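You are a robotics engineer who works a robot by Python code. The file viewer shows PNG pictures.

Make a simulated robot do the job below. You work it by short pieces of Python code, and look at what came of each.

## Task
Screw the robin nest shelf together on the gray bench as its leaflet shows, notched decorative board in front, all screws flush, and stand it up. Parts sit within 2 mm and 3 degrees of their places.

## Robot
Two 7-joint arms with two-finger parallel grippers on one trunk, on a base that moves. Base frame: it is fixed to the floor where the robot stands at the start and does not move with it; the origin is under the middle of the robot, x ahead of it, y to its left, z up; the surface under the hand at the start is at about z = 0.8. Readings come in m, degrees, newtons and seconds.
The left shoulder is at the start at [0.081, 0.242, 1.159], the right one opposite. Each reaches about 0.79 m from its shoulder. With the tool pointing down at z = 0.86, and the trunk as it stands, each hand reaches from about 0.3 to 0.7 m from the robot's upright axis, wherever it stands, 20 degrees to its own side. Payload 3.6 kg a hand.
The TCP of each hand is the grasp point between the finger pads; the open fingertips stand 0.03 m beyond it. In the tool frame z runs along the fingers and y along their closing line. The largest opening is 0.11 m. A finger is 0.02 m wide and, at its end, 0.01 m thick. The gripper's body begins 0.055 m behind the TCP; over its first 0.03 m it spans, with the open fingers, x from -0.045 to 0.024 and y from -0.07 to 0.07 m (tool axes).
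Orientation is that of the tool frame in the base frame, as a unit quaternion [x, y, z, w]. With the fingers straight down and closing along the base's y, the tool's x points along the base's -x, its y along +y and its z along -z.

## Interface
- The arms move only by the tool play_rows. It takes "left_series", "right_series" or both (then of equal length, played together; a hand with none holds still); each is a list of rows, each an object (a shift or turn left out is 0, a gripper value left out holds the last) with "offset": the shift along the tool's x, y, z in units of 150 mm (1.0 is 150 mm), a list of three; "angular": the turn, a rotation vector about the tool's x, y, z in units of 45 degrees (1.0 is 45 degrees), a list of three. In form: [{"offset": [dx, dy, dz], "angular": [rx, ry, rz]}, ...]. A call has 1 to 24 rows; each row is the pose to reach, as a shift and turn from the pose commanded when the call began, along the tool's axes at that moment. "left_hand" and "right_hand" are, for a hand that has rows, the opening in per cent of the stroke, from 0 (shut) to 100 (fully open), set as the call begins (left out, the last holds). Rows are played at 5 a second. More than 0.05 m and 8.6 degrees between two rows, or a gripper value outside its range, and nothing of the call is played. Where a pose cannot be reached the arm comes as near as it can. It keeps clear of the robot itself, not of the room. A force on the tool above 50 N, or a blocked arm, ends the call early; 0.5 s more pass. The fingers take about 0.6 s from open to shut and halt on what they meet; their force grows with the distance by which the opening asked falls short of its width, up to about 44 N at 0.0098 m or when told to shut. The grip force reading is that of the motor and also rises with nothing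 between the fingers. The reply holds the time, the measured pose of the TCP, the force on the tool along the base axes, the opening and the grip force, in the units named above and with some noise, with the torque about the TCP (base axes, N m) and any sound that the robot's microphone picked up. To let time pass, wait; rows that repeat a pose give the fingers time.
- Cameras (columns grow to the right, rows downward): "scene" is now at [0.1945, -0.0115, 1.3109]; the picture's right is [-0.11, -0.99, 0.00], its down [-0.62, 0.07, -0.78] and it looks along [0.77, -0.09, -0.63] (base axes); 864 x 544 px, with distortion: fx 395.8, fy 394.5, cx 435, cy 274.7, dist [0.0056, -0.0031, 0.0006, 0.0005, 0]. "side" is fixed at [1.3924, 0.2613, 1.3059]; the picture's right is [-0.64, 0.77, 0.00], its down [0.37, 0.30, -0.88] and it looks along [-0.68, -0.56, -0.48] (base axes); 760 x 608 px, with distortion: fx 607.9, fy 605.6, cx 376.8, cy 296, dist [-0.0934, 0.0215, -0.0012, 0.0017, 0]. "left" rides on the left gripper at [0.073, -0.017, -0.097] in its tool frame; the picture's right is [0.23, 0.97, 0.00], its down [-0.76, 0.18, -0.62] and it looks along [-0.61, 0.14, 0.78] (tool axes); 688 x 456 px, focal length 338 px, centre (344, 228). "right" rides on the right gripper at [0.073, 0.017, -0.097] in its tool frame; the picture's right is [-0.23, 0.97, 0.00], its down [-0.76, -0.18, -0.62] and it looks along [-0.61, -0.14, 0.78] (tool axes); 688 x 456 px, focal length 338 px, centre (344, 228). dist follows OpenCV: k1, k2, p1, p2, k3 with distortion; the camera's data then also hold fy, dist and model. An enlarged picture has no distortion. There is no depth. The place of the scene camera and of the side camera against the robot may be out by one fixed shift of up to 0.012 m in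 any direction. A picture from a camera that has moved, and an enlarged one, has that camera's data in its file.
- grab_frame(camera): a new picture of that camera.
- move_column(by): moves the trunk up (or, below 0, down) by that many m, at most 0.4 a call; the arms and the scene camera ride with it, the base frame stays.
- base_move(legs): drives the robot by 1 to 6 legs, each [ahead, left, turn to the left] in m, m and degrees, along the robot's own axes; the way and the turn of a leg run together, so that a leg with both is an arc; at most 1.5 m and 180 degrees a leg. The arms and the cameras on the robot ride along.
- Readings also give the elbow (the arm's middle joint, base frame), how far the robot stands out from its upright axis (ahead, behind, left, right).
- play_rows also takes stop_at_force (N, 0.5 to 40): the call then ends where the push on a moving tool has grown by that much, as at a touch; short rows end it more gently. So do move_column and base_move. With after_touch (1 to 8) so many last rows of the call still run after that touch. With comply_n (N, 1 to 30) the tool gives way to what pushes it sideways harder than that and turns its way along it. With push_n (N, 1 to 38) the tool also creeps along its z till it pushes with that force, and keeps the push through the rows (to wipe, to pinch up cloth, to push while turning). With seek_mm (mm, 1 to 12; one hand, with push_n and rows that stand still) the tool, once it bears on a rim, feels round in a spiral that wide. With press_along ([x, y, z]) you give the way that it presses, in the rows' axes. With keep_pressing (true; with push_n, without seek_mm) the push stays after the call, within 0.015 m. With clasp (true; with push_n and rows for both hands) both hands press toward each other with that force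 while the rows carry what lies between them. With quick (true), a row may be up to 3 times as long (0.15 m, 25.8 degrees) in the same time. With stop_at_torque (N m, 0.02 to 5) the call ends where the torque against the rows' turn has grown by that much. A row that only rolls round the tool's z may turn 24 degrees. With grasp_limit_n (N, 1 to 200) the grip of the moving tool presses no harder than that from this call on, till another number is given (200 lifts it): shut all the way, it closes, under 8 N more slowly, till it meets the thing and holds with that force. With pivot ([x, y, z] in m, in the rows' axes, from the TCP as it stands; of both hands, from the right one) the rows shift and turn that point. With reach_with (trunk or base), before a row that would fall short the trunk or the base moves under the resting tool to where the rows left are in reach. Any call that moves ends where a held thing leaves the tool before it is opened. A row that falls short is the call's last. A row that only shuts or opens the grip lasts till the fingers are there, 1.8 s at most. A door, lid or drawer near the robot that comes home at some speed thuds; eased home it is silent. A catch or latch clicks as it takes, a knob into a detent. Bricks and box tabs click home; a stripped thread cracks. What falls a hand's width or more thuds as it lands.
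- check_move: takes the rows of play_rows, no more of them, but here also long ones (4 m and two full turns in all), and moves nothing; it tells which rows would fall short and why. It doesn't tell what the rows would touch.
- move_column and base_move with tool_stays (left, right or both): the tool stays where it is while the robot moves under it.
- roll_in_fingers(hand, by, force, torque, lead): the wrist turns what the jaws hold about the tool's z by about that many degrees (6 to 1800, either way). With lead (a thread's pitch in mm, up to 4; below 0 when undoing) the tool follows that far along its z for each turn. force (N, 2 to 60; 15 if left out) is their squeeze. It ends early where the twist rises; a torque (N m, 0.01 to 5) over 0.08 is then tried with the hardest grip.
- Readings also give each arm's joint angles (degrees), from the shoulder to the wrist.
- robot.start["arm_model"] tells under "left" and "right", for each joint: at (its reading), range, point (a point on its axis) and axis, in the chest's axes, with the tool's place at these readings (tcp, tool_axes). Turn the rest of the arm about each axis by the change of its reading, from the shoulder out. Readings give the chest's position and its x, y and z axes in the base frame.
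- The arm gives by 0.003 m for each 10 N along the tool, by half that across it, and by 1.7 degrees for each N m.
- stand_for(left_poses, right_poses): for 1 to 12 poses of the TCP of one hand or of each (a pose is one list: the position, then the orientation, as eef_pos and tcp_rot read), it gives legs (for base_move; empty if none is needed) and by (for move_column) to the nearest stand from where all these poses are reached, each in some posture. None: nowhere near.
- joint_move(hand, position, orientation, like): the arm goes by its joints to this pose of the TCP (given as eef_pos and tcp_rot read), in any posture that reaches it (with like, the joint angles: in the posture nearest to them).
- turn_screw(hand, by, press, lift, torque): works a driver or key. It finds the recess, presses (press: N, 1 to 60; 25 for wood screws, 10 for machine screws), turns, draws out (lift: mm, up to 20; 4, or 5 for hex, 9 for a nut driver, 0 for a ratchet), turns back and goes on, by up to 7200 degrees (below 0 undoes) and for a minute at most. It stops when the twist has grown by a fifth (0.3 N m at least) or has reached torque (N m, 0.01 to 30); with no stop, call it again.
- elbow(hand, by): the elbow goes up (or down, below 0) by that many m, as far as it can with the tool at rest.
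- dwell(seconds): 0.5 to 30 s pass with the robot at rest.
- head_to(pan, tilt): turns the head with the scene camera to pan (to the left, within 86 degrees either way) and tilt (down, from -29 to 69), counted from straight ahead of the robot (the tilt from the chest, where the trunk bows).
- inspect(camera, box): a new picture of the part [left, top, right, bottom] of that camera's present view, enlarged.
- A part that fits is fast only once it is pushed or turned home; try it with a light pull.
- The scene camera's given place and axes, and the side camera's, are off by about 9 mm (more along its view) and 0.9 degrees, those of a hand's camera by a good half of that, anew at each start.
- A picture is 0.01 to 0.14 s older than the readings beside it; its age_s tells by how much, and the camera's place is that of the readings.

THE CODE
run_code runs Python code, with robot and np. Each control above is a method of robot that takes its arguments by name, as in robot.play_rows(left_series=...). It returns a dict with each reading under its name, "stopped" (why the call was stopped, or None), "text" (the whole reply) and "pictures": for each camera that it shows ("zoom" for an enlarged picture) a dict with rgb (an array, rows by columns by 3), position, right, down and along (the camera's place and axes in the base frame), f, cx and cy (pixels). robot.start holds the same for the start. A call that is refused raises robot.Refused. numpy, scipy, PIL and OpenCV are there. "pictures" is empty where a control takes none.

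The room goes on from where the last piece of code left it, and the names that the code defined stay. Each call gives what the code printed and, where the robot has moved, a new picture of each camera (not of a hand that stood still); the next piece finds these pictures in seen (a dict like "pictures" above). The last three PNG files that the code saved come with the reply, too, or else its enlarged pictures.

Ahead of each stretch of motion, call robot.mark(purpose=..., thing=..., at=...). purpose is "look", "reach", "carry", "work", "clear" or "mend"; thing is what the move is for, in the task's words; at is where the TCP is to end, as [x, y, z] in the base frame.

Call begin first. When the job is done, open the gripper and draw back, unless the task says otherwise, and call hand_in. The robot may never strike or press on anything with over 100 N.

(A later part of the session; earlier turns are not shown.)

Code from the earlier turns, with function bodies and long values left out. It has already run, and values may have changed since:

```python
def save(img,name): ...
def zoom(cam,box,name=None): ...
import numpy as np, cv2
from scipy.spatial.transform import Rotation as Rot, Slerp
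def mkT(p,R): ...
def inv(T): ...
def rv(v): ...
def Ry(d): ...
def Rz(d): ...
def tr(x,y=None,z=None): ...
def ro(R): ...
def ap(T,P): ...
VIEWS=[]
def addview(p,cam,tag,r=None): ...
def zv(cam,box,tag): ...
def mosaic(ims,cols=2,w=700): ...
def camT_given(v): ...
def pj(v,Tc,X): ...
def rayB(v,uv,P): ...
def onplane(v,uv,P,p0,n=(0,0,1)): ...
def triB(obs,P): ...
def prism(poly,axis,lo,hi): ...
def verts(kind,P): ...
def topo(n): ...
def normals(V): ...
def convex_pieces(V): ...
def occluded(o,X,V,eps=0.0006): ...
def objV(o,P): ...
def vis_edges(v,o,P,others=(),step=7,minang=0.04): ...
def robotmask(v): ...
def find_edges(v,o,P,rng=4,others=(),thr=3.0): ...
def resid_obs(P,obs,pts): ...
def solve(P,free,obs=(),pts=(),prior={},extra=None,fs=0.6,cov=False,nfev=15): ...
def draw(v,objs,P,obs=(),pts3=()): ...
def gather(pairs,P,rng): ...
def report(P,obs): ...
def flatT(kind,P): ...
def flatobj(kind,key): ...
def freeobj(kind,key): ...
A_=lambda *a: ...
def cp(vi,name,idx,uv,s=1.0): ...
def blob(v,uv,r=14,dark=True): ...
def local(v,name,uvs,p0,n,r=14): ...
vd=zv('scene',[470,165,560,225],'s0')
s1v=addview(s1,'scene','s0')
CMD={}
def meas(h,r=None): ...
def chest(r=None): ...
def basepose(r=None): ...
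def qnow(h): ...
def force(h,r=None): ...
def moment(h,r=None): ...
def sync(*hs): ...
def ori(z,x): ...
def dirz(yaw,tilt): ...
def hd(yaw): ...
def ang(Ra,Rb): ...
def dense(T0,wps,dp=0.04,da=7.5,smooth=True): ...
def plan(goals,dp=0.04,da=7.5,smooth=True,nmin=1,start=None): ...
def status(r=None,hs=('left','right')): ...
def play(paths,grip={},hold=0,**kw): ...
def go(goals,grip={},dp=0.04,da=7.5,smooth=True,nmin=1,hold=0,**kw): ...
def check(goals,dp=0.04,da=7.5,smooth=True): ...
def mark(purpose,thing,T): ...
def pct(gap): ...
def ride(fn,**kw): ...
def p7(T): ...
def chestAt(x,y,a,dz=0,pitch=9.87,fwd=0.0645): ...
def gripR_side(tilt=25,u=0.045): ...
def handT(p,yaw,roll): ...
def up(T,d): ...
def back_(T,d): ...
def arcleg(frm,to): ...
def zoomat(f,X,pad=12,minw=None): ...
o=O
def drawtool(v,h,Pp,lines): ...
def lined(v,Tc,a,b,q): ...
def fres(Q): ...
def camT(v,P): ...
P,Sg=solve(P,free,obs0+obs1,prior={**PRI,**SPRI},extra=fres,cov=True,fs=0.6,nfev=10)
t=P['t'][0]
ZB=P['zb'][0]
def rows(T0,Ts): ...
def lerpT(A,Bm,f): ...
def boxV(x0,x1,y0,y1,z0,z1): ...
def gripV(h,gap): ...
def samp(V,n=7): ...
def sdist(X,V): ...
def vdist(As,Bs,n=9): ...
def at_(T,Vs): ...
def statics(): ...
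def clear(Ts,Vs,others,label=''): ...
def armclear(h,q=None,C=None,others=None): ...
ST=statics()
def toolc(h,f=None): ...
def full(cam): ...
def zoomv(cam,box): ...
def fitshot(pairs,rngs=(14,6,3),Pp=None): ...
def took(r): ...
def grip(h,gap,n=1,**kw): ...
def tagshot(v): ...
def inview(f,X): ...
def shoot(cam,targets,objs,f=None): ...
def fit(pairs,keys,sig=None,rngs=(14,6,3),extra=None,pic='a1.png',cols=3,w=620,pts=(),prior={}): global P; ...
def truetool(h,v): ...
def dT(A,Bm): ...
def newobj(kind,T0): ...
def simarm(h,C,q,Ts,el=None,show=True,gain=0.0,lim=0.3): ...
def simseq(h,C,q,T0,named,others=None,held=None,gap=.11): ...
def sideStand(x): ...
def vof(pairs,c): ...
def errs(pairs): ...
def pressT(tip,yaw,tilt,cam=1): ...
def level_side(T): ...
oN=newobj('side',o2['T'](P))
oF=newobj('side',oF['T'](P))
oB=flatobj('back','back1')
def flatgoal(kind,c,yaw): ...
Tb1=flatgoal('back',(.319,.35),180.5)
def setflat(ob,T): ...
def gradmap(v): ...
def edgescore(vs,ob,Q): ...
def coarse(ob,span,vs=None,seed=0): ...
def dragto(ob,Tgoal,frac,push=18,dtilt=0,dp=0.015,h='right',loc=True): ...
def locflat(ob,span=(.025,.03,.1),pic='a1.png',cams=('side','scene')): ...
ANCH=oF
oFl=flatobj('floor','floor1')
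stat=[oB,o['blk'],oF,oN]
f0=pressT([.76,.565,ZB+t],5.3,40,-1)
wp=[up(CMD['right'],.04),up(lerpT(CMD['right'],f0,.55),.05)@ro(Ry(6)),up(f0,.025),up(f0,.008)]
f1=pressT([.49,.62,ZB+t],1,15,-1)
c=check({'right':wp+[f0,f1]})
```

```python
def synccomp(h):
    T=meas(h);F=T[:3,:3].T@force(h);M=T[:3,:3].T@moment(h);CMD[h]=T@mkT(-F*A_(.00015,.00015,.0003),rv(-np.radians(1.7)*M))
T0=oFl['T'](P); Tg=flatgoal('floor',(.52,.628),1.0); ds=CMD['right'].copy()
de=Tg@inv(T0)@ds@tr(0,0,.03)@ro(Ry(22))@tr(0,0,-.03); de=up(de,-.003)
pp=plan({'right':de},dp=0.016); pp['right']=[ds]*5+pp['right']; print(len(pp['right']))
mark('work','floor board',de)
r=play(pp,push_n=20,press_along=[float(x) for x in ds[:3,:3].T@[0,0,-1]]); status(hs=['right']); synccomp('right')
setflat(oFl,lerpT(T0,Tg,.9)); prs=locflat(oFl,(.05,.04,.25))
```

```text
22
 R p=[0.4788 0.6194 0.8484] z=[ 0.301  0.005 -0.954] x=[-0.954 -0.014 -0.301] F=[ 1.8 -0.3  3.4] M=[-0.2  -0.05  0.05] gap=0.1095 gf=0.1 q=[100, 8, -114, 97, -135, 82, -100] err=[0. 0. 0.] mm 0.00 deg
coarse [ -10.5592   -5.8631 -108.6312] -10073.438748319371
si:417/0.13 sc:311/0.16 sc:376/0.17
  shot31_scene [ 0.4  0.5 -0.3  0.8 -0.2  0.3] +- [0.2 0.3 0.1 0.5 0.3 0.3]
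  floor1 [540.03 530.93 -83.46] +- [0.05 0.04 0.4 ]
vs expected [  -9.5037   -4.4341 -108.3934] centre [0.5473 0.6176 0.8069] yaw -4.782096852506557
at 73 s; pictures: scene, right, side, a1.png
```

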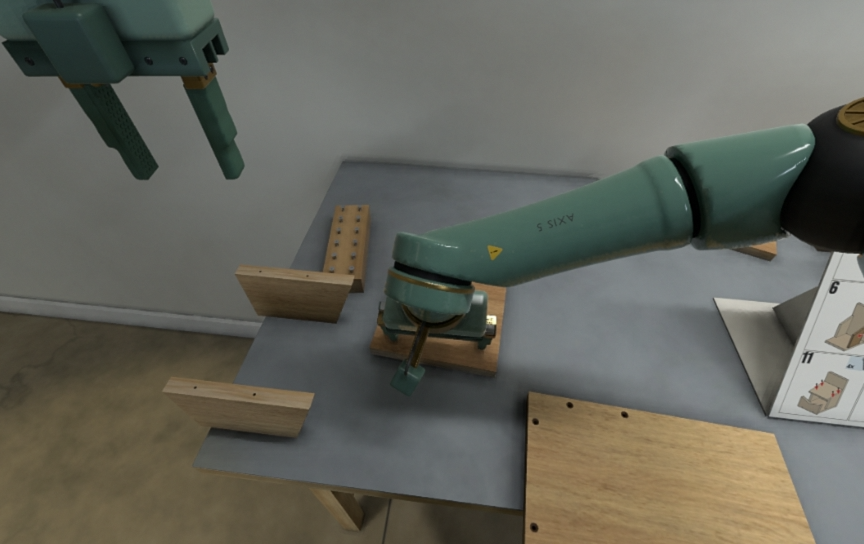

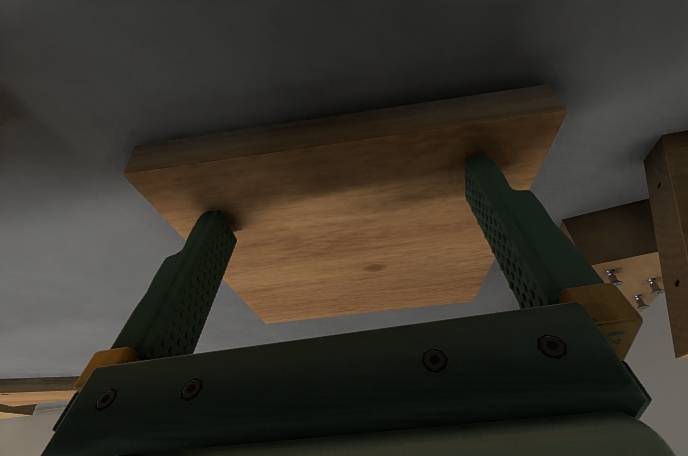

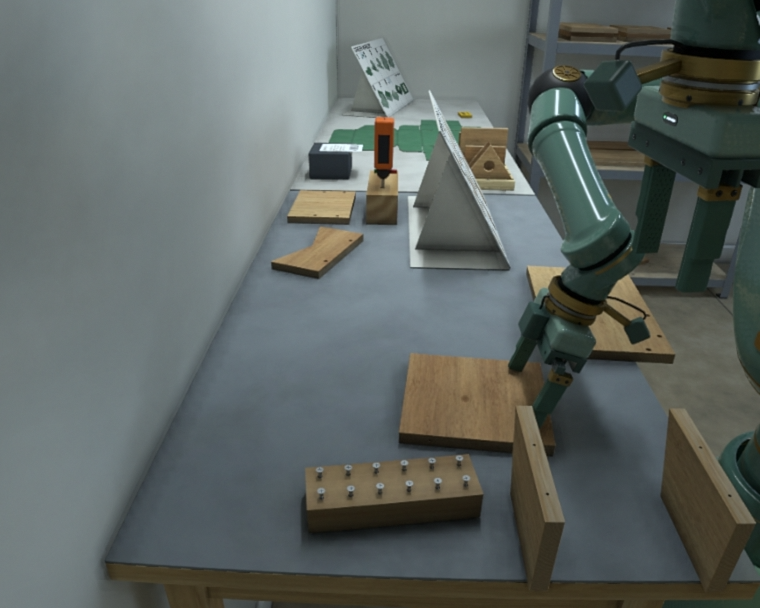

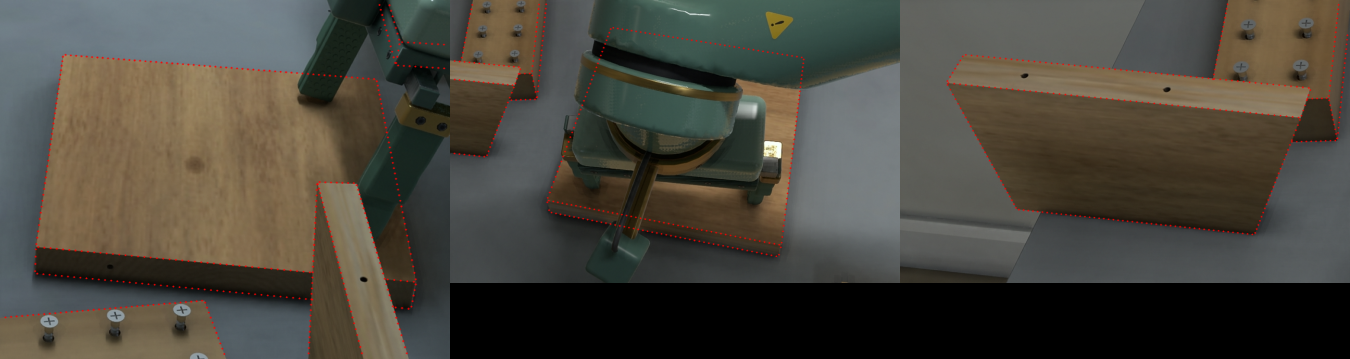

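```python
h0=pressT([.676,.612,ZB+.005],-2,25,-1); h1=pressT([.4245,.622,ZB+.005],0.5,5,-1)
wp=[up(CMD['right'],.025),up(h0,.04),h0]
clear(plan({'right':wp},dp=.03)['right'][1:],gripV('right',.11),dict(floor=[objV(oFl,P)],far=[objV(oF,P)],blk=ST['blk'],bench=ST['bench']))
clear(plan({'right':h1},start={'right':h0})['right'],gripV('right',.11),dict(near=[objV(oN,P)],far=[objV(oF,P)],back=[objV(oB,P)]))
c=check({'right':wp+[h1]})
if 'every row' in c['text']:
    mark('reach','floor board',h0); r=go({'right':wp[:2]},dp=.03); status(hs=['right']); sync('right')
    r=go({'right':h0},dp=.015); status(hs=['right'])
    if abs(force('right')).max()<4:
        mark('work','floor board',h1); r=go({'right':[lerpT(h0,h1,.08),lerpT(h0,h1,.93),h1]},dp=.016); status(hs=['right'])
        setflat(oFl,flatgoal('floor',(.321,.625),0.5)); prs=locflat(oFl)
```

```text
clear  8 {'floor': '17@7', 'far': '40@0', 'blk': '66@2', 'bench': '5@7'}
clear  7 {'near': '58@6', 'far': '42@3', 'back': '55@6'}
check(13 rows): every row is in reach
 R p=[0.6641 0.6099 0.8752] z=[ 0.416 -0.012 -0.909] x=[-0.909  0.033 -0.416] F=[-0.1 -0.4  0. ] M=[0.03 0.04 0.01] gap=0.1095 gf=0.1 q=[98, 1, -112, 54, -123, 72, -129] err=[ 0.7 -2.5  0.5] mm 0.46 deg
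 R p=[0.6628 0.6137 0.8334] z=[ 0.423 -0.013 -0.906] x=[-0.906  0.032 -0.423] F=[ 1.4  0.  -0.2] M=[ 0.03  0.04 -0.02] gap=0.1095 gf=0.0 q=[92, -1, -113, 49, -124, 68, -127] err=[-0.5  1.2 -1.3] mm 0.12 deg
 R p=[0.4196 0.6224 0.8303] z=[ 0.09  -0.002 -0.996] x=[-0.996 -0.012 -0.09 ] F=[-0.2  0.3  1.4] M=[0.11 0.04 0.  ] gap=0.1097 gf=0.1 q=[97, 8, -112, 99, -126, 82, -101] err=[-2.3  0.4 -3.7] mm 0.28 deg
coarse [-1.6545 -7.0988  5.7348] -8110.787436944396
si:397/0.30 sc:355/0.16 sc:377/0.19
  shot32_scene [ 0.3  0.5 -0.3  0.9 -0.2  0.1] +- [0.2 0.1 0.1 0.3 0.3 0.2]
  floor1 [319.26 531.15   9.14] +- [0.07 0.04 0.53]
vs expected [-2.4953 -6.8429  0.41  ] centre [0.3185 0.6182 0.8069] yaw 0.5234896952488338
at 80 s; pictures: scene, right, side, a1.png
```

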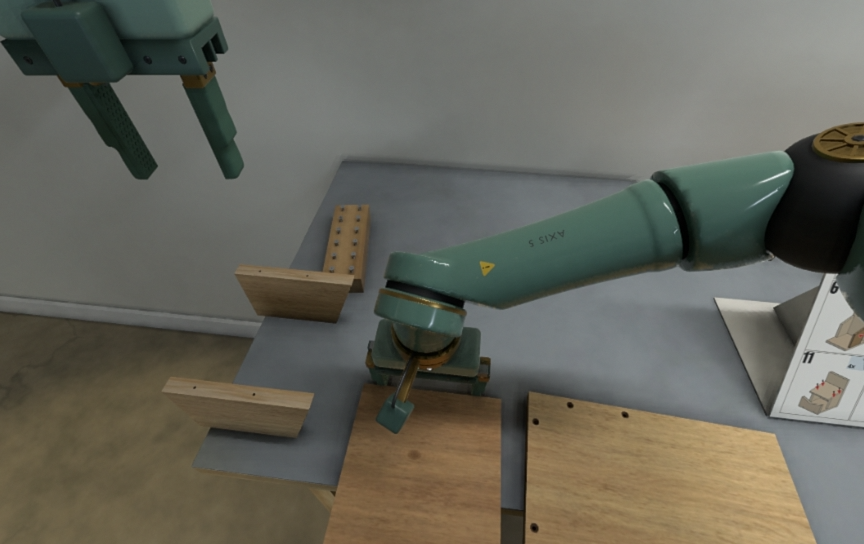

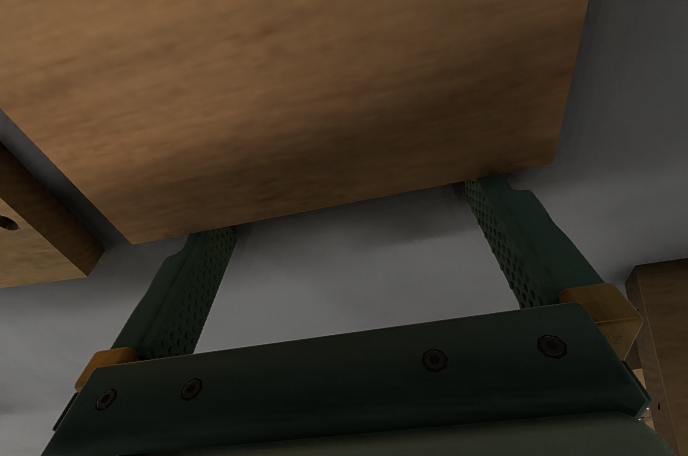

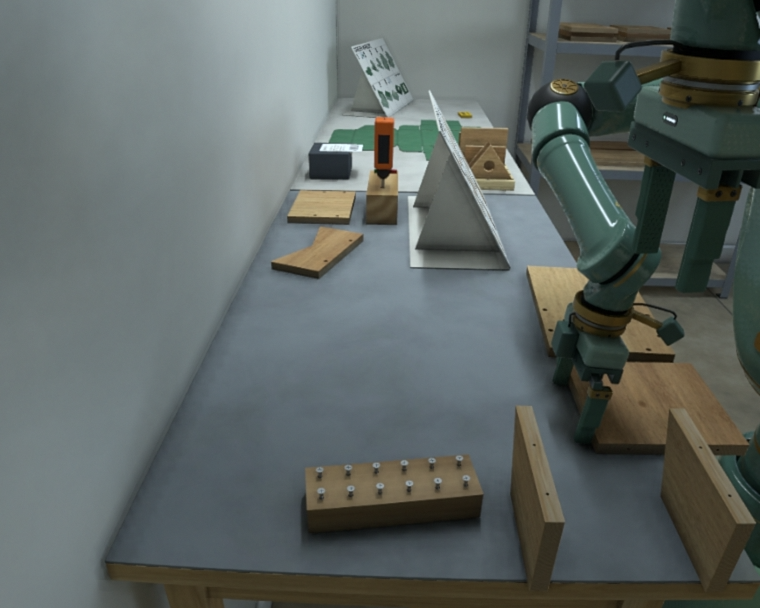

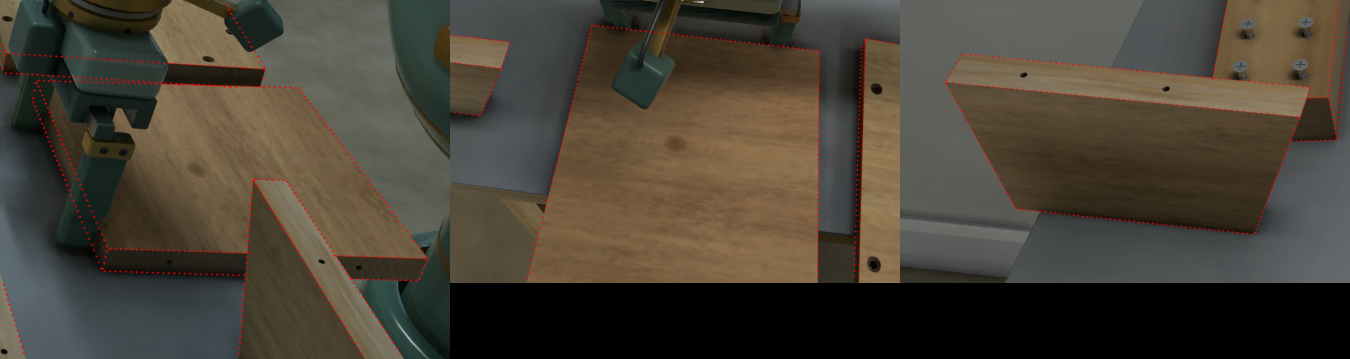

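```python
for v in (VIEWS[5],vd): tagshot(v)
DT,e=triB([(VIEWS[5],(352,45)),(vd,(411,187))],P); print('driver top',DT,e,onplane(VIEWS[5],(344,396),P,ZB+.07), np.degrees(P['dblk0'][2]))
vl_=[v for v in VIEWS if v['cam']=='side' and abs(v['f']-zoom('side',[400,80,530,280])['f'])<1][0]; tagshot(s1v)
print('leaf TL',triB([(s1v,(304,203)),(vl_,(301,160))],P),'BL',triB([(s1v,(325,435)),(vl_,(512,574))],P))
Rrest=mkT([.44,.42,1.12],ori([0,0,-1],hd(188)))
q,T=simseq('right',chest(),qnow('right'),CMD['right'],[('rest',[tr(.012,0,.05)@CMD['right'],Rrest])],others=dict(leaflet=ST['leaflet']))
S1=(0.0,-0.2,-25); C1=chestAt(*S1); gD=mkT([DT[0],DT[1],DT[2]-.050],ori([0,0,-1],hd(0.5)))
T0=C1@inv(chest())@CMD['left']; print(T0[:3,3],(C1@inv(chest())@Rrest)[:3,3])
q,T=simseq('left',C1,qnow('left'),T0,[('over',[up(gD,.155),up(gD,.10)]),('down',[gD]),('up',[up(gD,.29)])],gap=.075)
save(cv2.resize(full('side')['rgb'][0:300,300:760],None,fx=3,fy=3,interpolation=cv2.INTER_CUBIC),'a1.png')
```

```text
driver top [ 0.6918 -0.0755  1.0242] [0. 0.] [[ 0.693  -0.0721  0.8683]] 0.4978239040747664
leaf TL (array([0.589 , 0.2008, 1.0618]), array([0.0005, 0.0005])) BL (array([0.4385, 0.1993, 0.8009]), array([0.0002, 0.0002]))
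rest     R err 0.000 end [136, 47, -104, 115, -99, 112, -150] min [101, 10, -110, 100, -122, 85, -150] max [136, 47, -101, 115, -99, 112, -105] elbow [0.34 0.15 1.29] wrist [0.44 0.42 1.31]
         arm {} hand {}
[ 0.5168 -0.2211  1.1294] [ 0.2967 -0.5551  1.1194]
over     L err 0.000 end [105, 50, -77, 69, 138, -136, -85] min [105, 44, -80, 65, 138, -145, -85] max [114, 50, -77, 97, 156, -136, -68] elbow [0.47 0.1  1.18] wrist [ 0.69 -0.08  1.26]
         arm {} hand {'leaflet': 36}
down     L err 0.000 end [90, 52, -73, 73, 123, -120, -94] min [90, 51, -75, 71, 123, -130, -94] max [100, 52, -73, 73, 133, -120, -88] elbow [0.47 0.11 1.13] wrist [ 0.69 -0.08  1.16]
         arm {'leaflet': 46} hand {'leaflet': 44, 'dblk': 76}
up       L err 0.066 end [136, 29, -106, 30, 162, -162, -83] min [95, 29, -106, 30, 128, -162, -90] max [136, 52, -74, 73, 162, -126, -79] elbow [0.45 0.   1.32] wrist [ 0.69 -0.08  1.46]
         arm {'leaflet': 76} hand {'leaflet': 49}
at 80 s; pictures: a1.png
```

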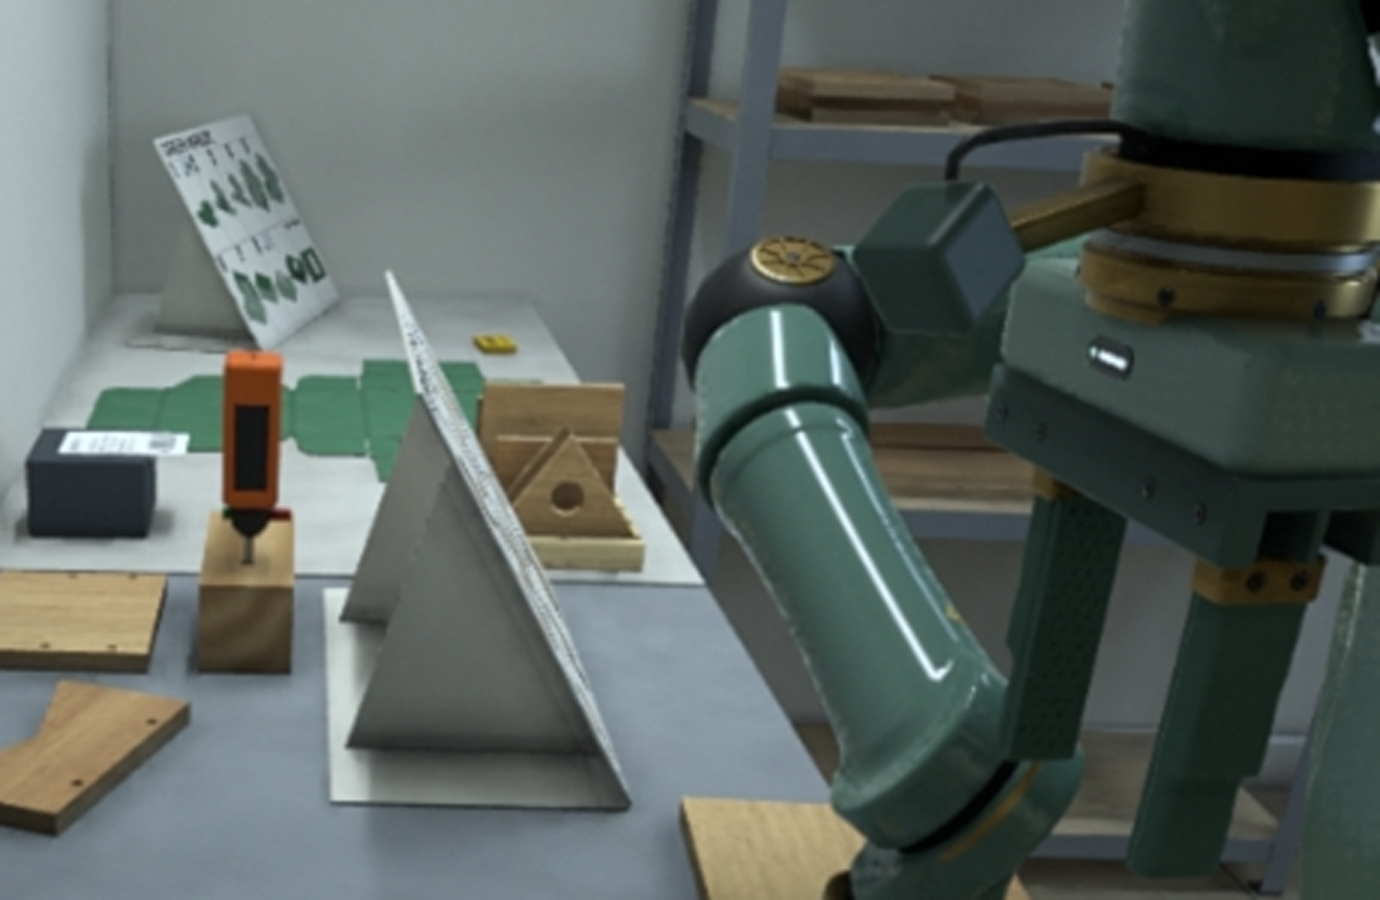

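```python
Rrest=mkT([.44,.50,1.0],ori([0,0,-1],hd(185)))
mark('clear','floor board',Rrest)
r=go({'right':[tr(.014,0,.004)@CMD['right'],tr(.02,0,.05)@CMD['right'],Rrest]},dp=.03); sync()
mark('reach','driver',up(CMD['left'],.12))
r=ride(robot.move_column,by=0.12); status(); Cc=chest(); print(Cc[:3,3],np.degrees(Rot.from_matrix(Cc[:3,:3]).as_euler('ZYX')),r['trunk travel left (down, up)'],r['stands out'])
```

```text
L p=[0.4406 0.8215 1.2489] z=[-0.003  0.001 -1.   ] x=[ 0.99   0.141 -0.003] F=[ 0.3 -0.5 -1. ] M=[-0.03 -0.01  0.01] gap=0.0604 gf=0.1 q=[112, 38, -86, 92, 153, -132, -76] err=[0. 0. 0.] mm 0.00 deg
 R p=[0.4402 0.5011 1.1158] z=[-0.005 -0.003 -1.   ] x=[-0.996 -0.089  0.005] F=[-0.4  0.3 -0.3] M=[ 0.02  0.05 -0.01] gap=0.1097 gf=0.0 q=[113, 31, -107, 108, -105, 94, -132] err=[0. 0. 0.] mm 0.00 deg
[0.0278 0.5592 1.2802] [8.382  4.4858 0.002 ] [-0.396, 0.367] [0.578, 0.311, 0.479, 0.448]
at 84 s; pictures: scene, right, left, side
```

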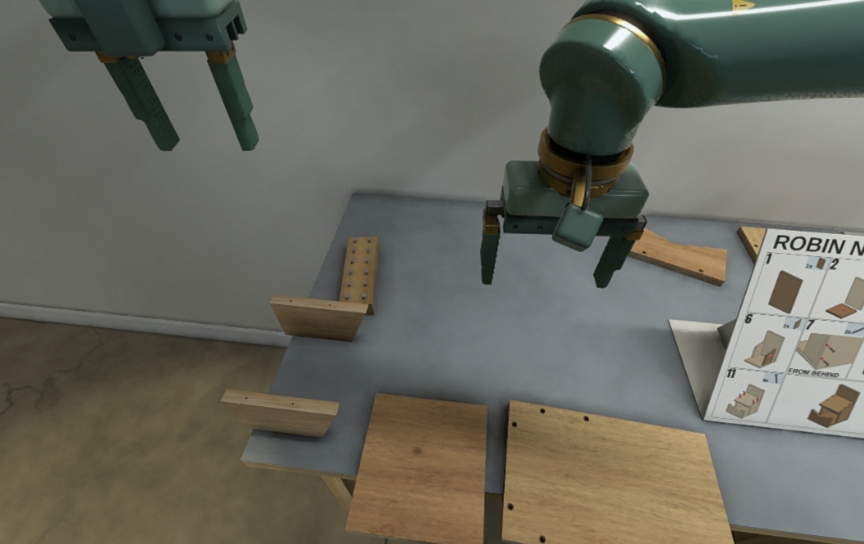

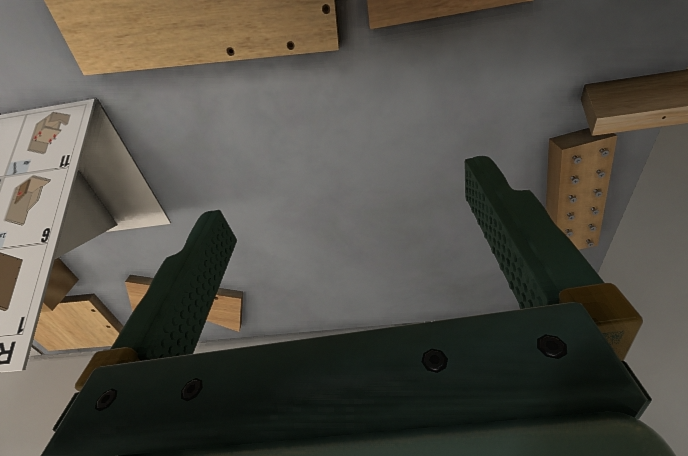

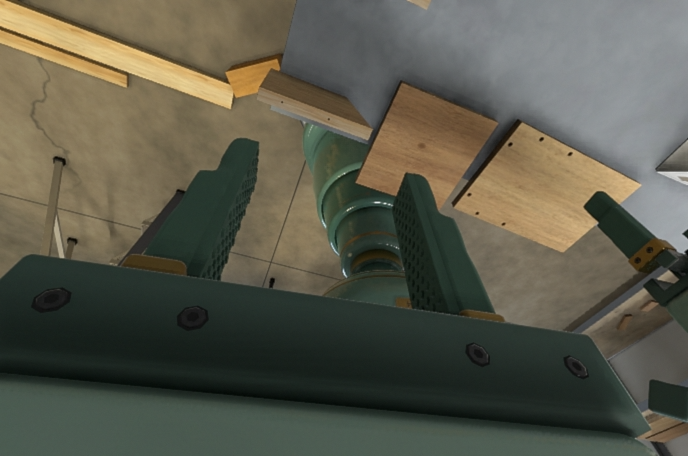

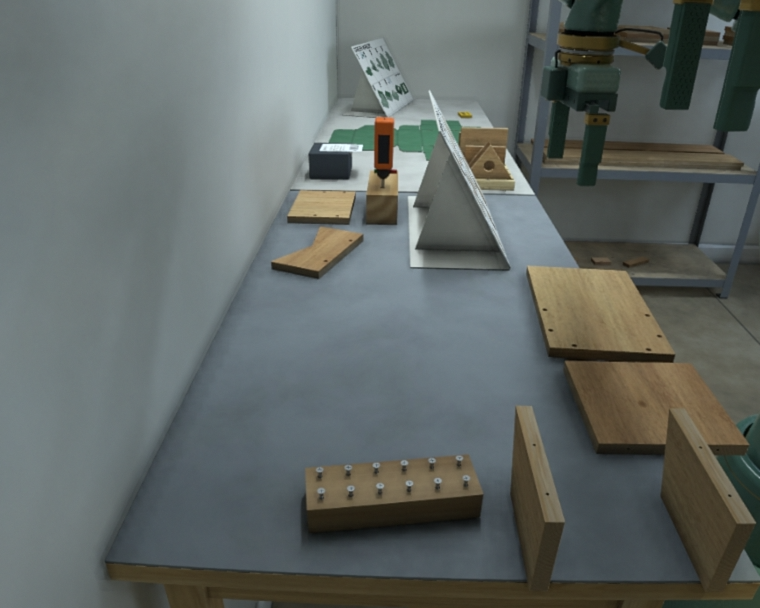

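```python
def chestAt(x,y,a,dz=0):
    d=min(dz,.217);return tr(x,y,0)@ro(Rz(a))@tr(.061-.277*d,0.0,1.1615+dz)@ro(Ry(9.87-45.4*d))
S1=(0.02,-0.22,-32); C1=chestAt(*S1,.119)
T0=C1@inv(chest())@CMD['left']; print(T0[:3,3],(C1@inv(chest())@CMD['right'])[:3,3])
q,T=simseq('left',C1,qnow('left'),T0,[('over',[up(gD,.17),up(gD,.10)]),('down',[gD]),('up',[up(gD,.27)])],gap=.075)
bp=basepose(); m1=(-0.035,0.12,bp[2])
legs=[arcleg(bp,m1),arcleg(m1,S1)]; print(legs)
mark('reach','driver',T0)
r=ride(robot.base_move,legs=legs); print(basepose()); status()
r=took(robot.head_to(pan=35,tilt=35))
```

```text
[ 0.5282 -0.3026  1.2493] [ 0.3203 -0.5463  1.1162]
over     L err 0.000 end [88, 65, -84, 77, 123, -110, -100] min [88, 43, -88, 76, 123, -135, -100] max [113, 65, -84, 92, 153, -110, -78] elbow [0.47 0.11 1.26] wrist [ 0.69 -0.08  1.26]
         arm {} hand {'leaflet': 81}
down     L err 0.000 end [76, 62, -84, 73, 113, -93, -109] min [76, 62, -84, 73, 113, -104, -109] max [84, 64, -84, 77, 119, -93, -103] elbow [0.47 0.09 1.23] wrist [ 0.69 -0.08  1.16]
         arm {'leaflet': 80} hand {'leaflet': 44, 'dblk': 76}
up       L err 0.000 end [112, 60, -87, 69, 147, -142, -82] min [81, 60, -87, 69, 116, -142, -105] max [112, 65, -83, 77, 147, -99, -82] elbow [0.47 0.08 1.34] wrist [ 0.69 -0.08  1.43]
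         arm {} hand {'leaflet': 50}
[[-0.09726571488059331, -0.42608199916926154, 0.0], [0.12650632037853377, -0.3280390877817509, -40.199999999999996]]
[  0.0199  -0.2168 -31.5   ]
 L p=[ 0.5296 -0.2967  1.2497] z=[-0.007  0.003 -1.   ] x=[ 0.848 -0.53  -0.007] F=[0.8 0.9 0.5] M=[0.03 0.01 0.  ] gap=0.0604 gf=0.2 q=[112, 38, -86, 92, 153, -132, -76] err=[ 0. -0.  0.] mm 0.00 deg
 R p=[ 0.3225 -0.5392  1.1181] z=[-0.002 -0.    -1.   ] x=[-0.819  0.574  0.001] F=[ 0.4 -1.1  1.3] M=[-0.03  0.02 -0.02] gap=0.1097 gf=0.1 q=[113, 31, -107, 108, -105, 94, -132] err=[0. 0. 0.] mm 0.00 deg
at 91 s; pictures: scene, right, left, side
```

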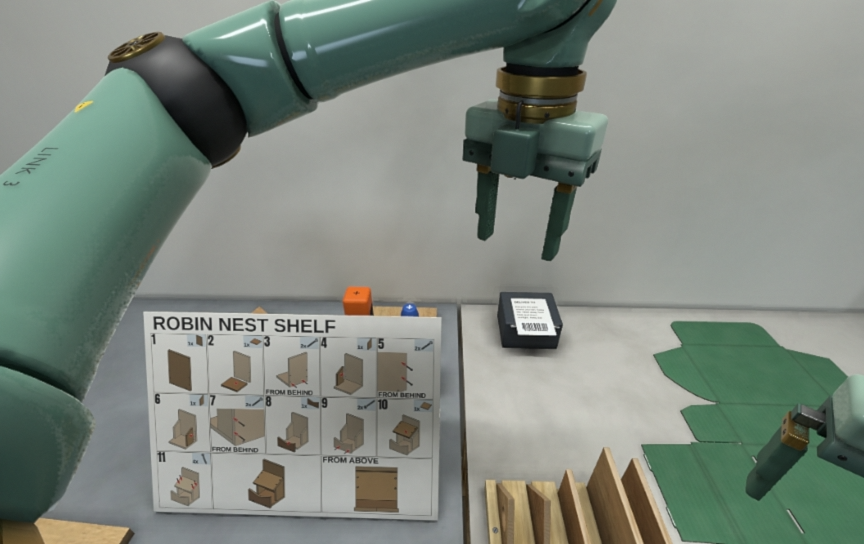

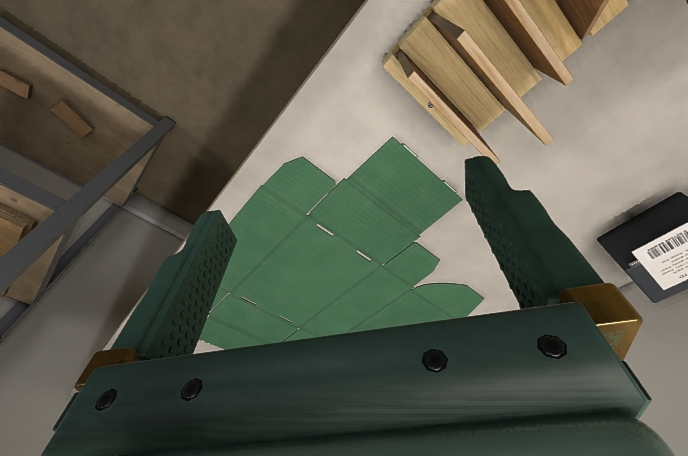

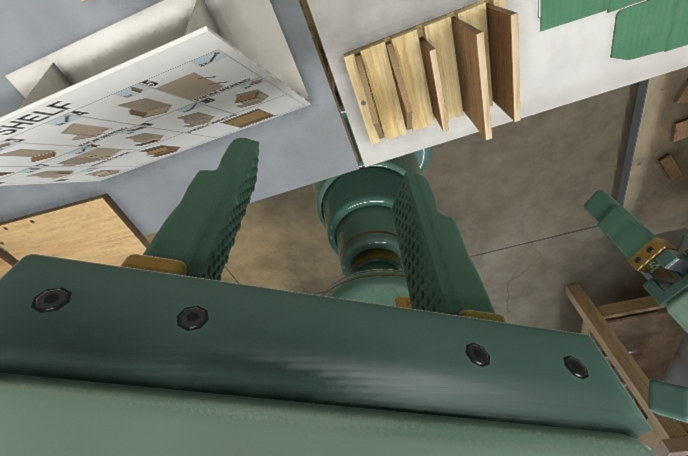

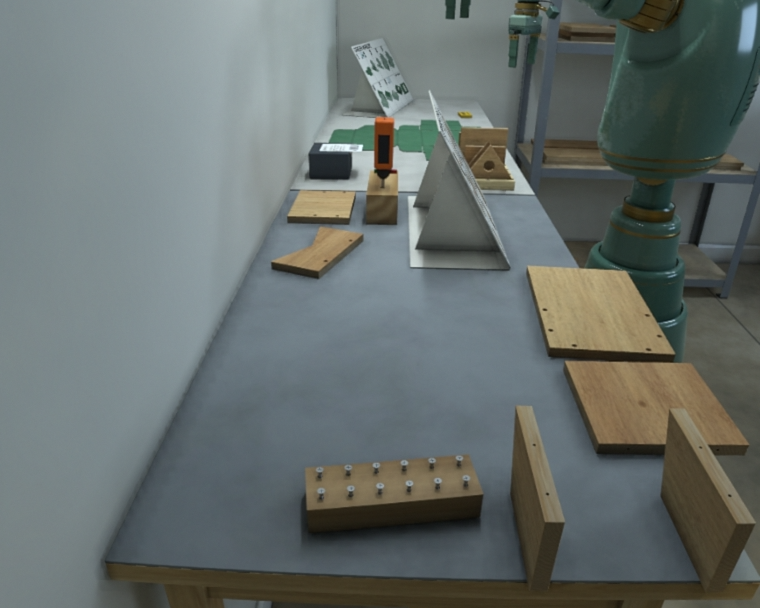

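```python
za=zoomv('scene',[320,325,445,460]); zb_=zoomv('scene',[310,265,454,330]); save(za['rgb'],'a1.png'); save(zb_['rgb'],'a2.png')
print(pj(zb_,camT(zb_,P),[DT]))
```

```text
[[277.743  244.2332]]
at 91 s; pictures: a1.png, a2.png
```

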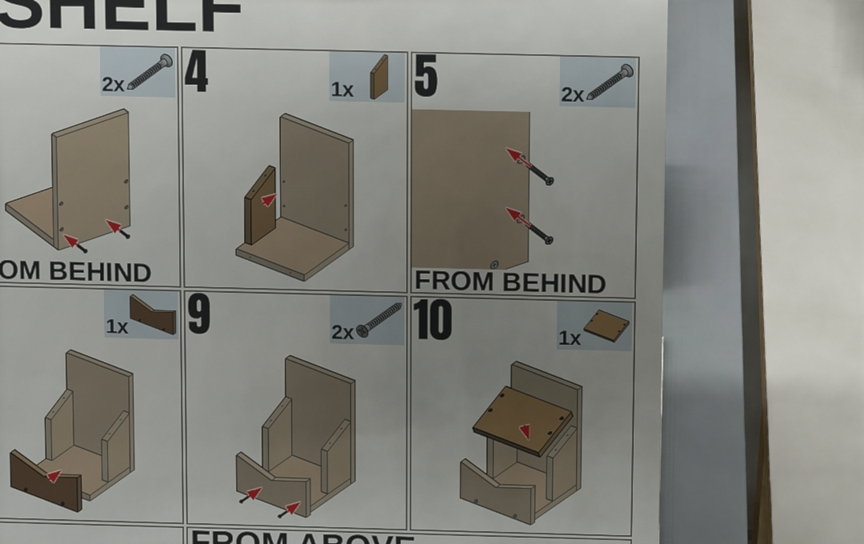

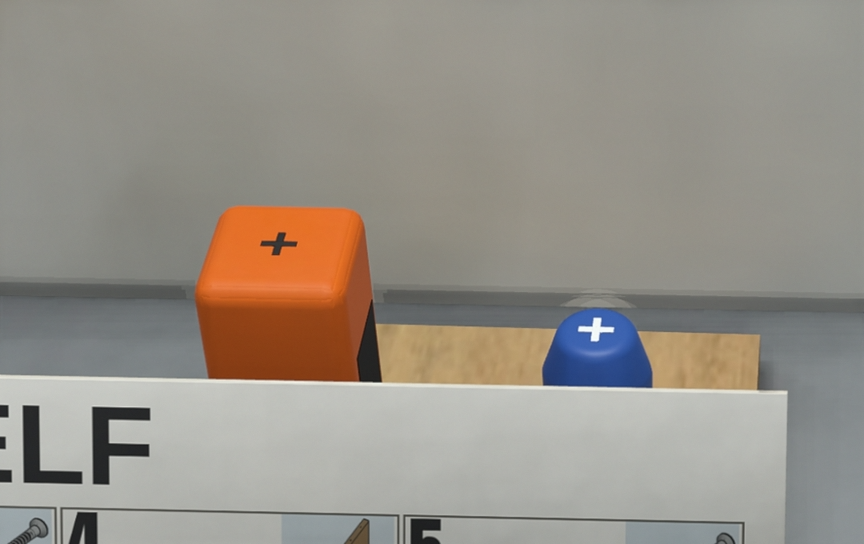

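```python
g={'left':[up(gD,.17),up(gD,.095)]}; c=check(g)
mark('reach','driver',gD); r=go(g,grip={'left':pct(.068)}); status(hs=['left']); print(armclear('left'))
fl=full('left'); X=np.array([DT+[dx,dy,dz] for dx in (-.03,.03) for dy in (-.03,.03) for dz in (0,-.18)])
vA=zoomat(fl,X); vS=zoomv('side',[325,40,445,200]); vC=zoomv('scene',[300,220,444,320])
save(mosaic([draw(v,[o['dblk']],P,pts3=[DT]) for v in (vA,vS,vC)],3,660),'a1.png')
```

```text
check(10 rows): every row is in reach
 L p=[ 0.6921 -0.075   1.0714] z=[ 0.004 -0.003 -1.   ] x=[1.    0.012 0.004] F=[-0.6 -0.3  0.6] M=[ 0.02 -0.    0.01] gap=0.0684 gf=0.1 q=[85, 64, -80, 78, 121, -111, -98] err=[0.2 0.4 2.2] mm 0.33 deg
{'bench': 410, 'wall': 202, 'leaflet': 165, 'blk': 720, 'dblk': 343}
at 94 s; pictures: scene, left, side, a1.png
```

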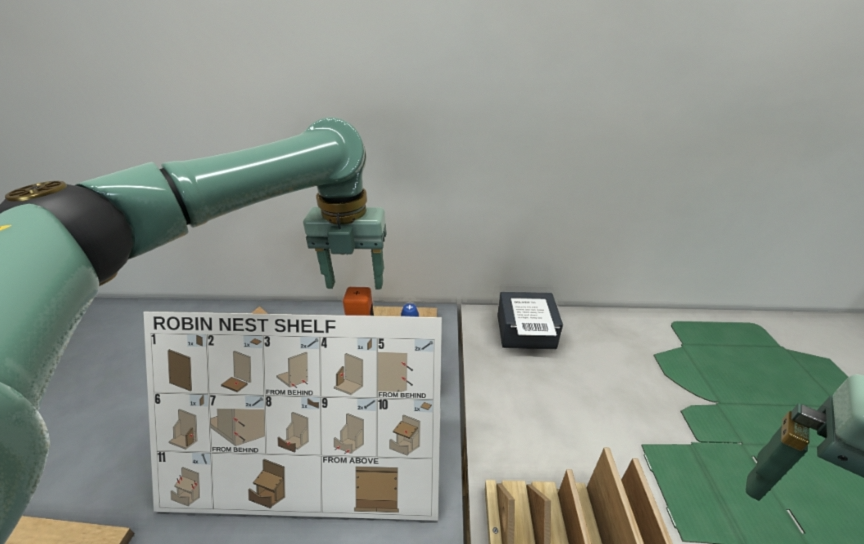

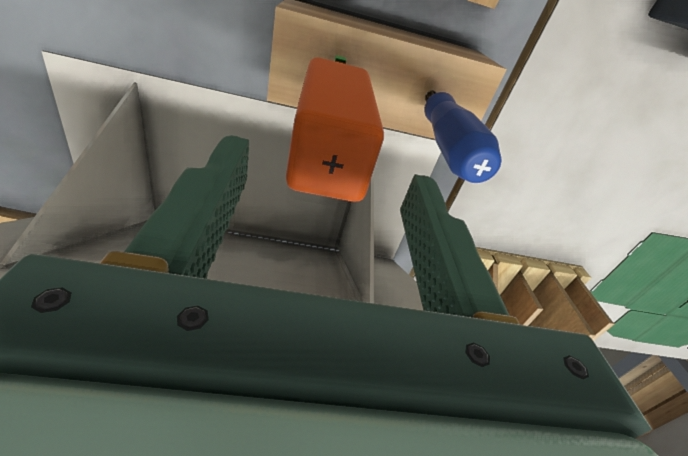

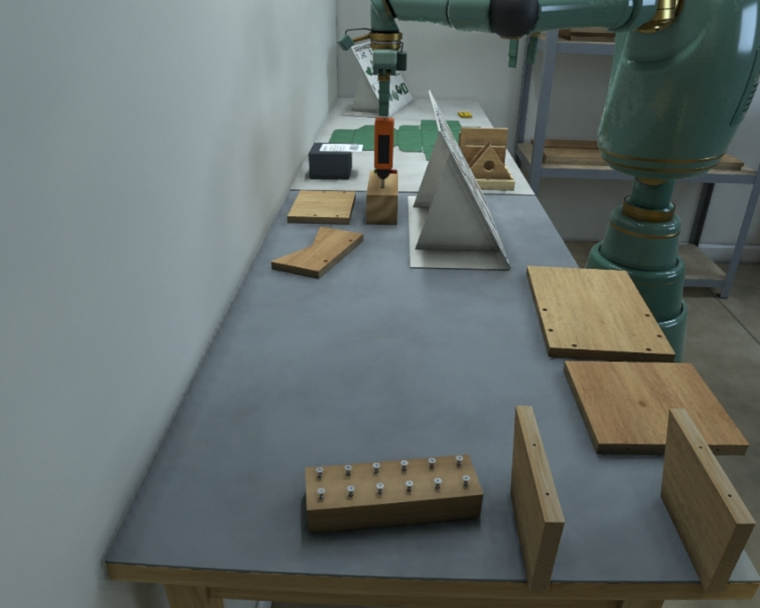

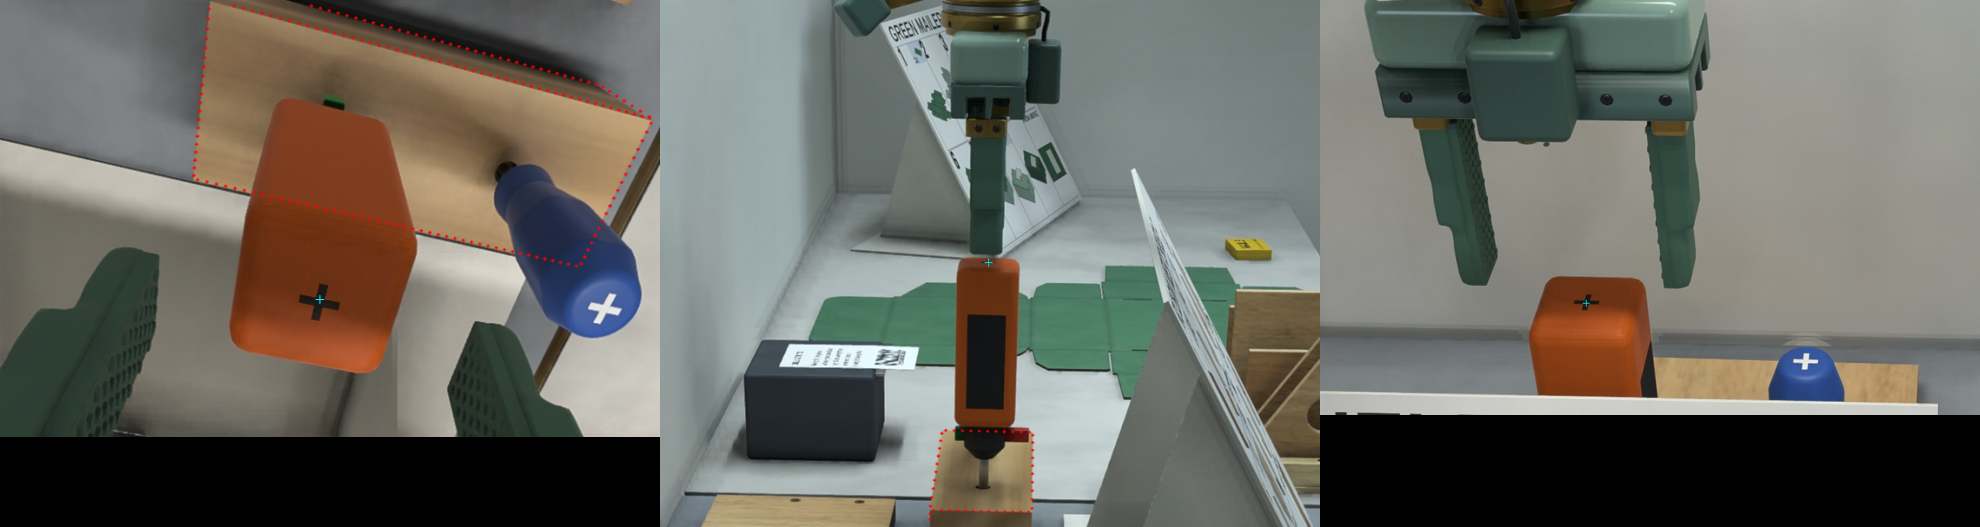

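```python
def edgepos(v,y,x0,x1):
    a=cv2.GaussianBlur(v['rgb'].astype(np.float32),(0,0),0.8)[int(y)-2:int(y)+3,x0:x1].mean(0);g=np.linalg.norm(a[2:]-a[:-2],axis=1);k=g[1:-1].argmax()+1
    return x0+1+k+0.5*(g[k-1]-g[k+1])/(g[k-1]-2*g[k]+g[k+1])
v=VIEWS[5]
for y in (70,120,180,240,280):
    xl=edgepos(v,y,290,312); xr=edgepos(v,y,385,412); X=onplane(v,[(xl,y),(xr,y)],P,DT+[0,.02,0],[0,1,0]); print(X.mean(0).round(4),round(X[0,0]-X[1,0],4))
pairs=[(vA,[o['dblk']])]; k=vA['shot']
cross=np.array([320,302])*688/660; 
ob=fit(pairs,[],pts=[(vA,lambda Q:DT,cross,2.0)],pic=None); errs(pairs)
Tt=truetool('left',vA); print(ap(inv(Tt),DT)*1000)
```

```text
[ 0.6915 -0.0555  1.0179] 0.0416
[ 0.6917 -0.0555  0.9967] 0.0414
[ 0.6919 -0.0555  0.9709] 0.0415
[ 0.6921 -0.0555  0.9446] 0.0415
[ 0.6923 -0.0555  0.9267] 0.0416
le:183/0.27
  shot34_left [-0.4 -0.6 -0.8 -0.8  2.   0.8] +- [0.1 0.1 0.2 0.5 0.5 0.5]
L true-cmd dp [1.71 1.85 1.09] mm, dr [-0.28 -0.18  0.09] deg | true-read dp [ 1.47  1.42 -1.12] mm, dr [-0.13  0.02 -0.11] deg
[-1.8753  1.6058 46.0967]
at 94 s; pictures: none, as the robot has not moved
```

```python
gD2=mkT([.6919,-.0738,.980],ori([.0088,.008,-1],hd(0.5)))
c1=gD2@inv(Tt)@CMD['left']
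mark('reach','driver',up(c1,-.01))
r=go({'left':[back_(c1,.06),c1]},dp=.02); status(hs=['left'])
r=go({'left':back_(c1,-.018)},dp=.003,stop_at_force=3); status(hs=['left'])
vS=zoomv('side',[335,80,435,200]); vA=full('left'); save(mosaic([vS['rgb'],vA['rgb']],2,700),'a1.png')
```

```text
L p=[ 0.6906 -0.0762  0.9786] z=[ 0.006  0.014 -1.   ] x=[1.    0.01  0.006] F=[ 0.  -0.1  0.6] M=[ 0.02 -0.04 -0.01] gap=0.0684 gf=0.1 q=[75, 61, -82, 74, 111, -95, -106] err=[ 0.5 -0.6 -0.3] mm 0.17 deg
STOPPED: stopped in row 5 (left hand): the force on the tool changed by as much as was asked; the commanded pose now lies on the row's line, as far along as the tool got
  > stopped in row 5 (left hand): the force on the tool changed by as much as was asked; the commanded pose now lies on the row's line, as far along as the tool got
 L p=[ 0.6915 -0.0753  0.971 ] z=[ 0.009  0.013 -1.   ] x=[1.    0.01  0.009] F=[ 0.3  0.1 -0.5] M=[-0.    0.03  0.02] gap=0.0684 gf=0.1 q=[74, 61, -81, 73, 110, -94, -107] err=[0. 0. 0.] mm 0.00 deg
at 97 s; pictures: scene, left, side, a1.png
```

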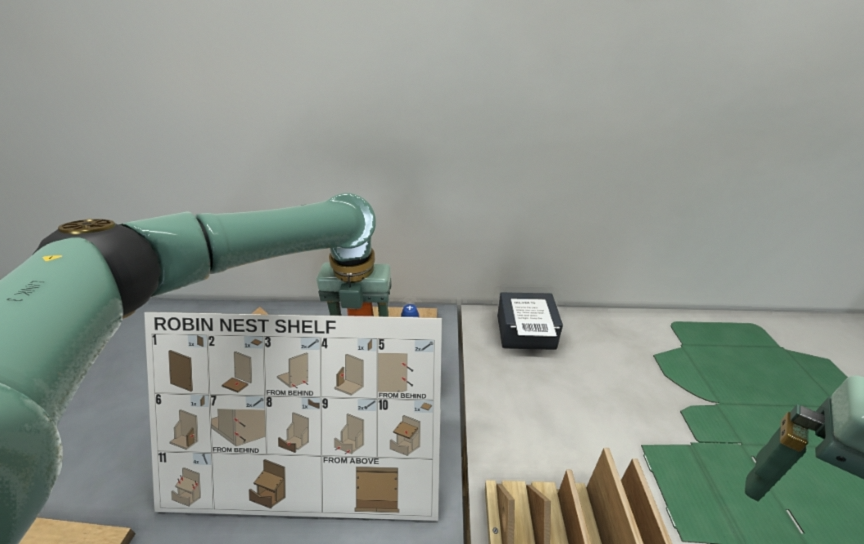

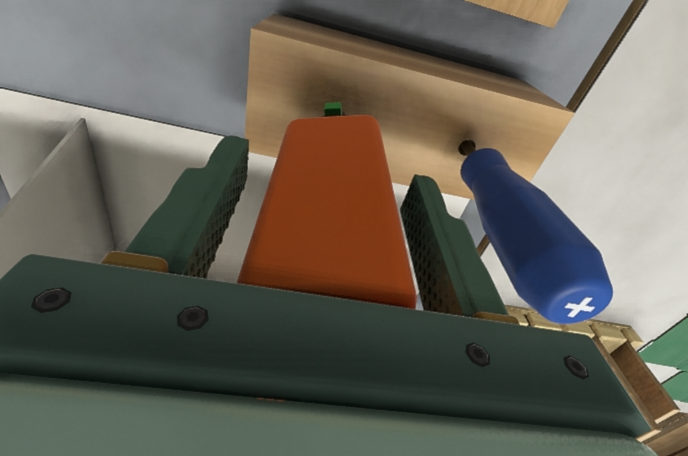

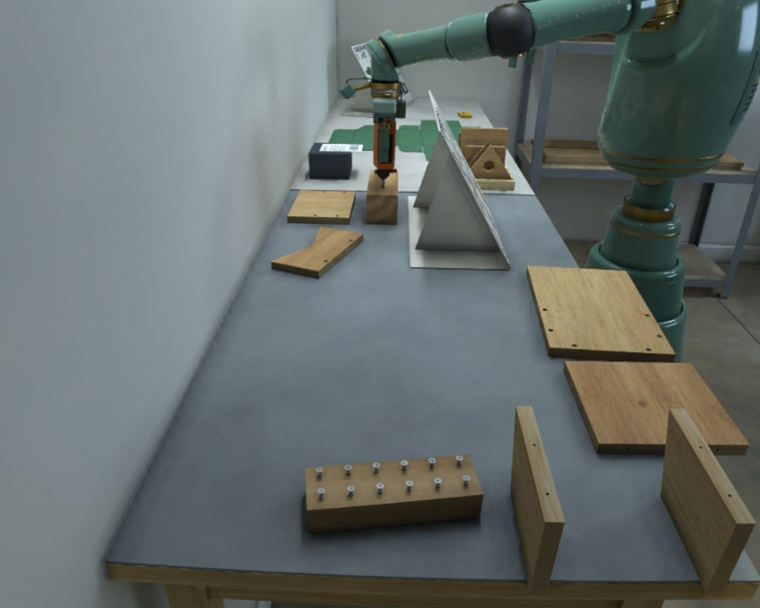

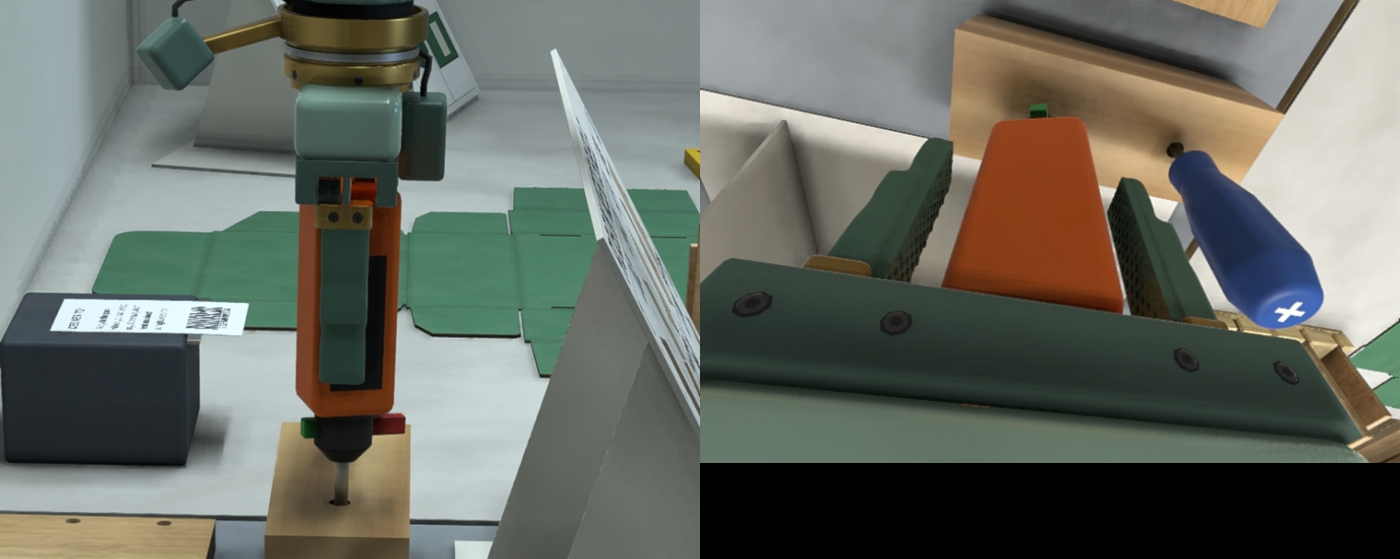

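```python
r=grip('left',0,n=2); status(hs=['left'])
vS=zoomv('side',[335,80,435,200]); vA=full('left'); save(mosaic([vS['rgb'],vA['rgb']],2,700),'a1.png')
```

```text
> left_mean force: [-0.78, -0.47, 0.81]
  > right_mean force: [0.14, -0.05, 0.0]
 L p=[ 0.6913 -0.0754  0.971 ] z=[ 0.006  0.005 -1.   ] x=[1.    0.012 0.006] F=[-0.4 -0.3  1.3] M=[-0.1  0.   0. ] gap=0.0475 gf=43.9 q=[74, 61, -81, 73, 111, -94, -107] err=[-0.3 -0.2  0. ] mm 0.51 deg
at 97 s; pictures: scene, left, side, a1.png
```

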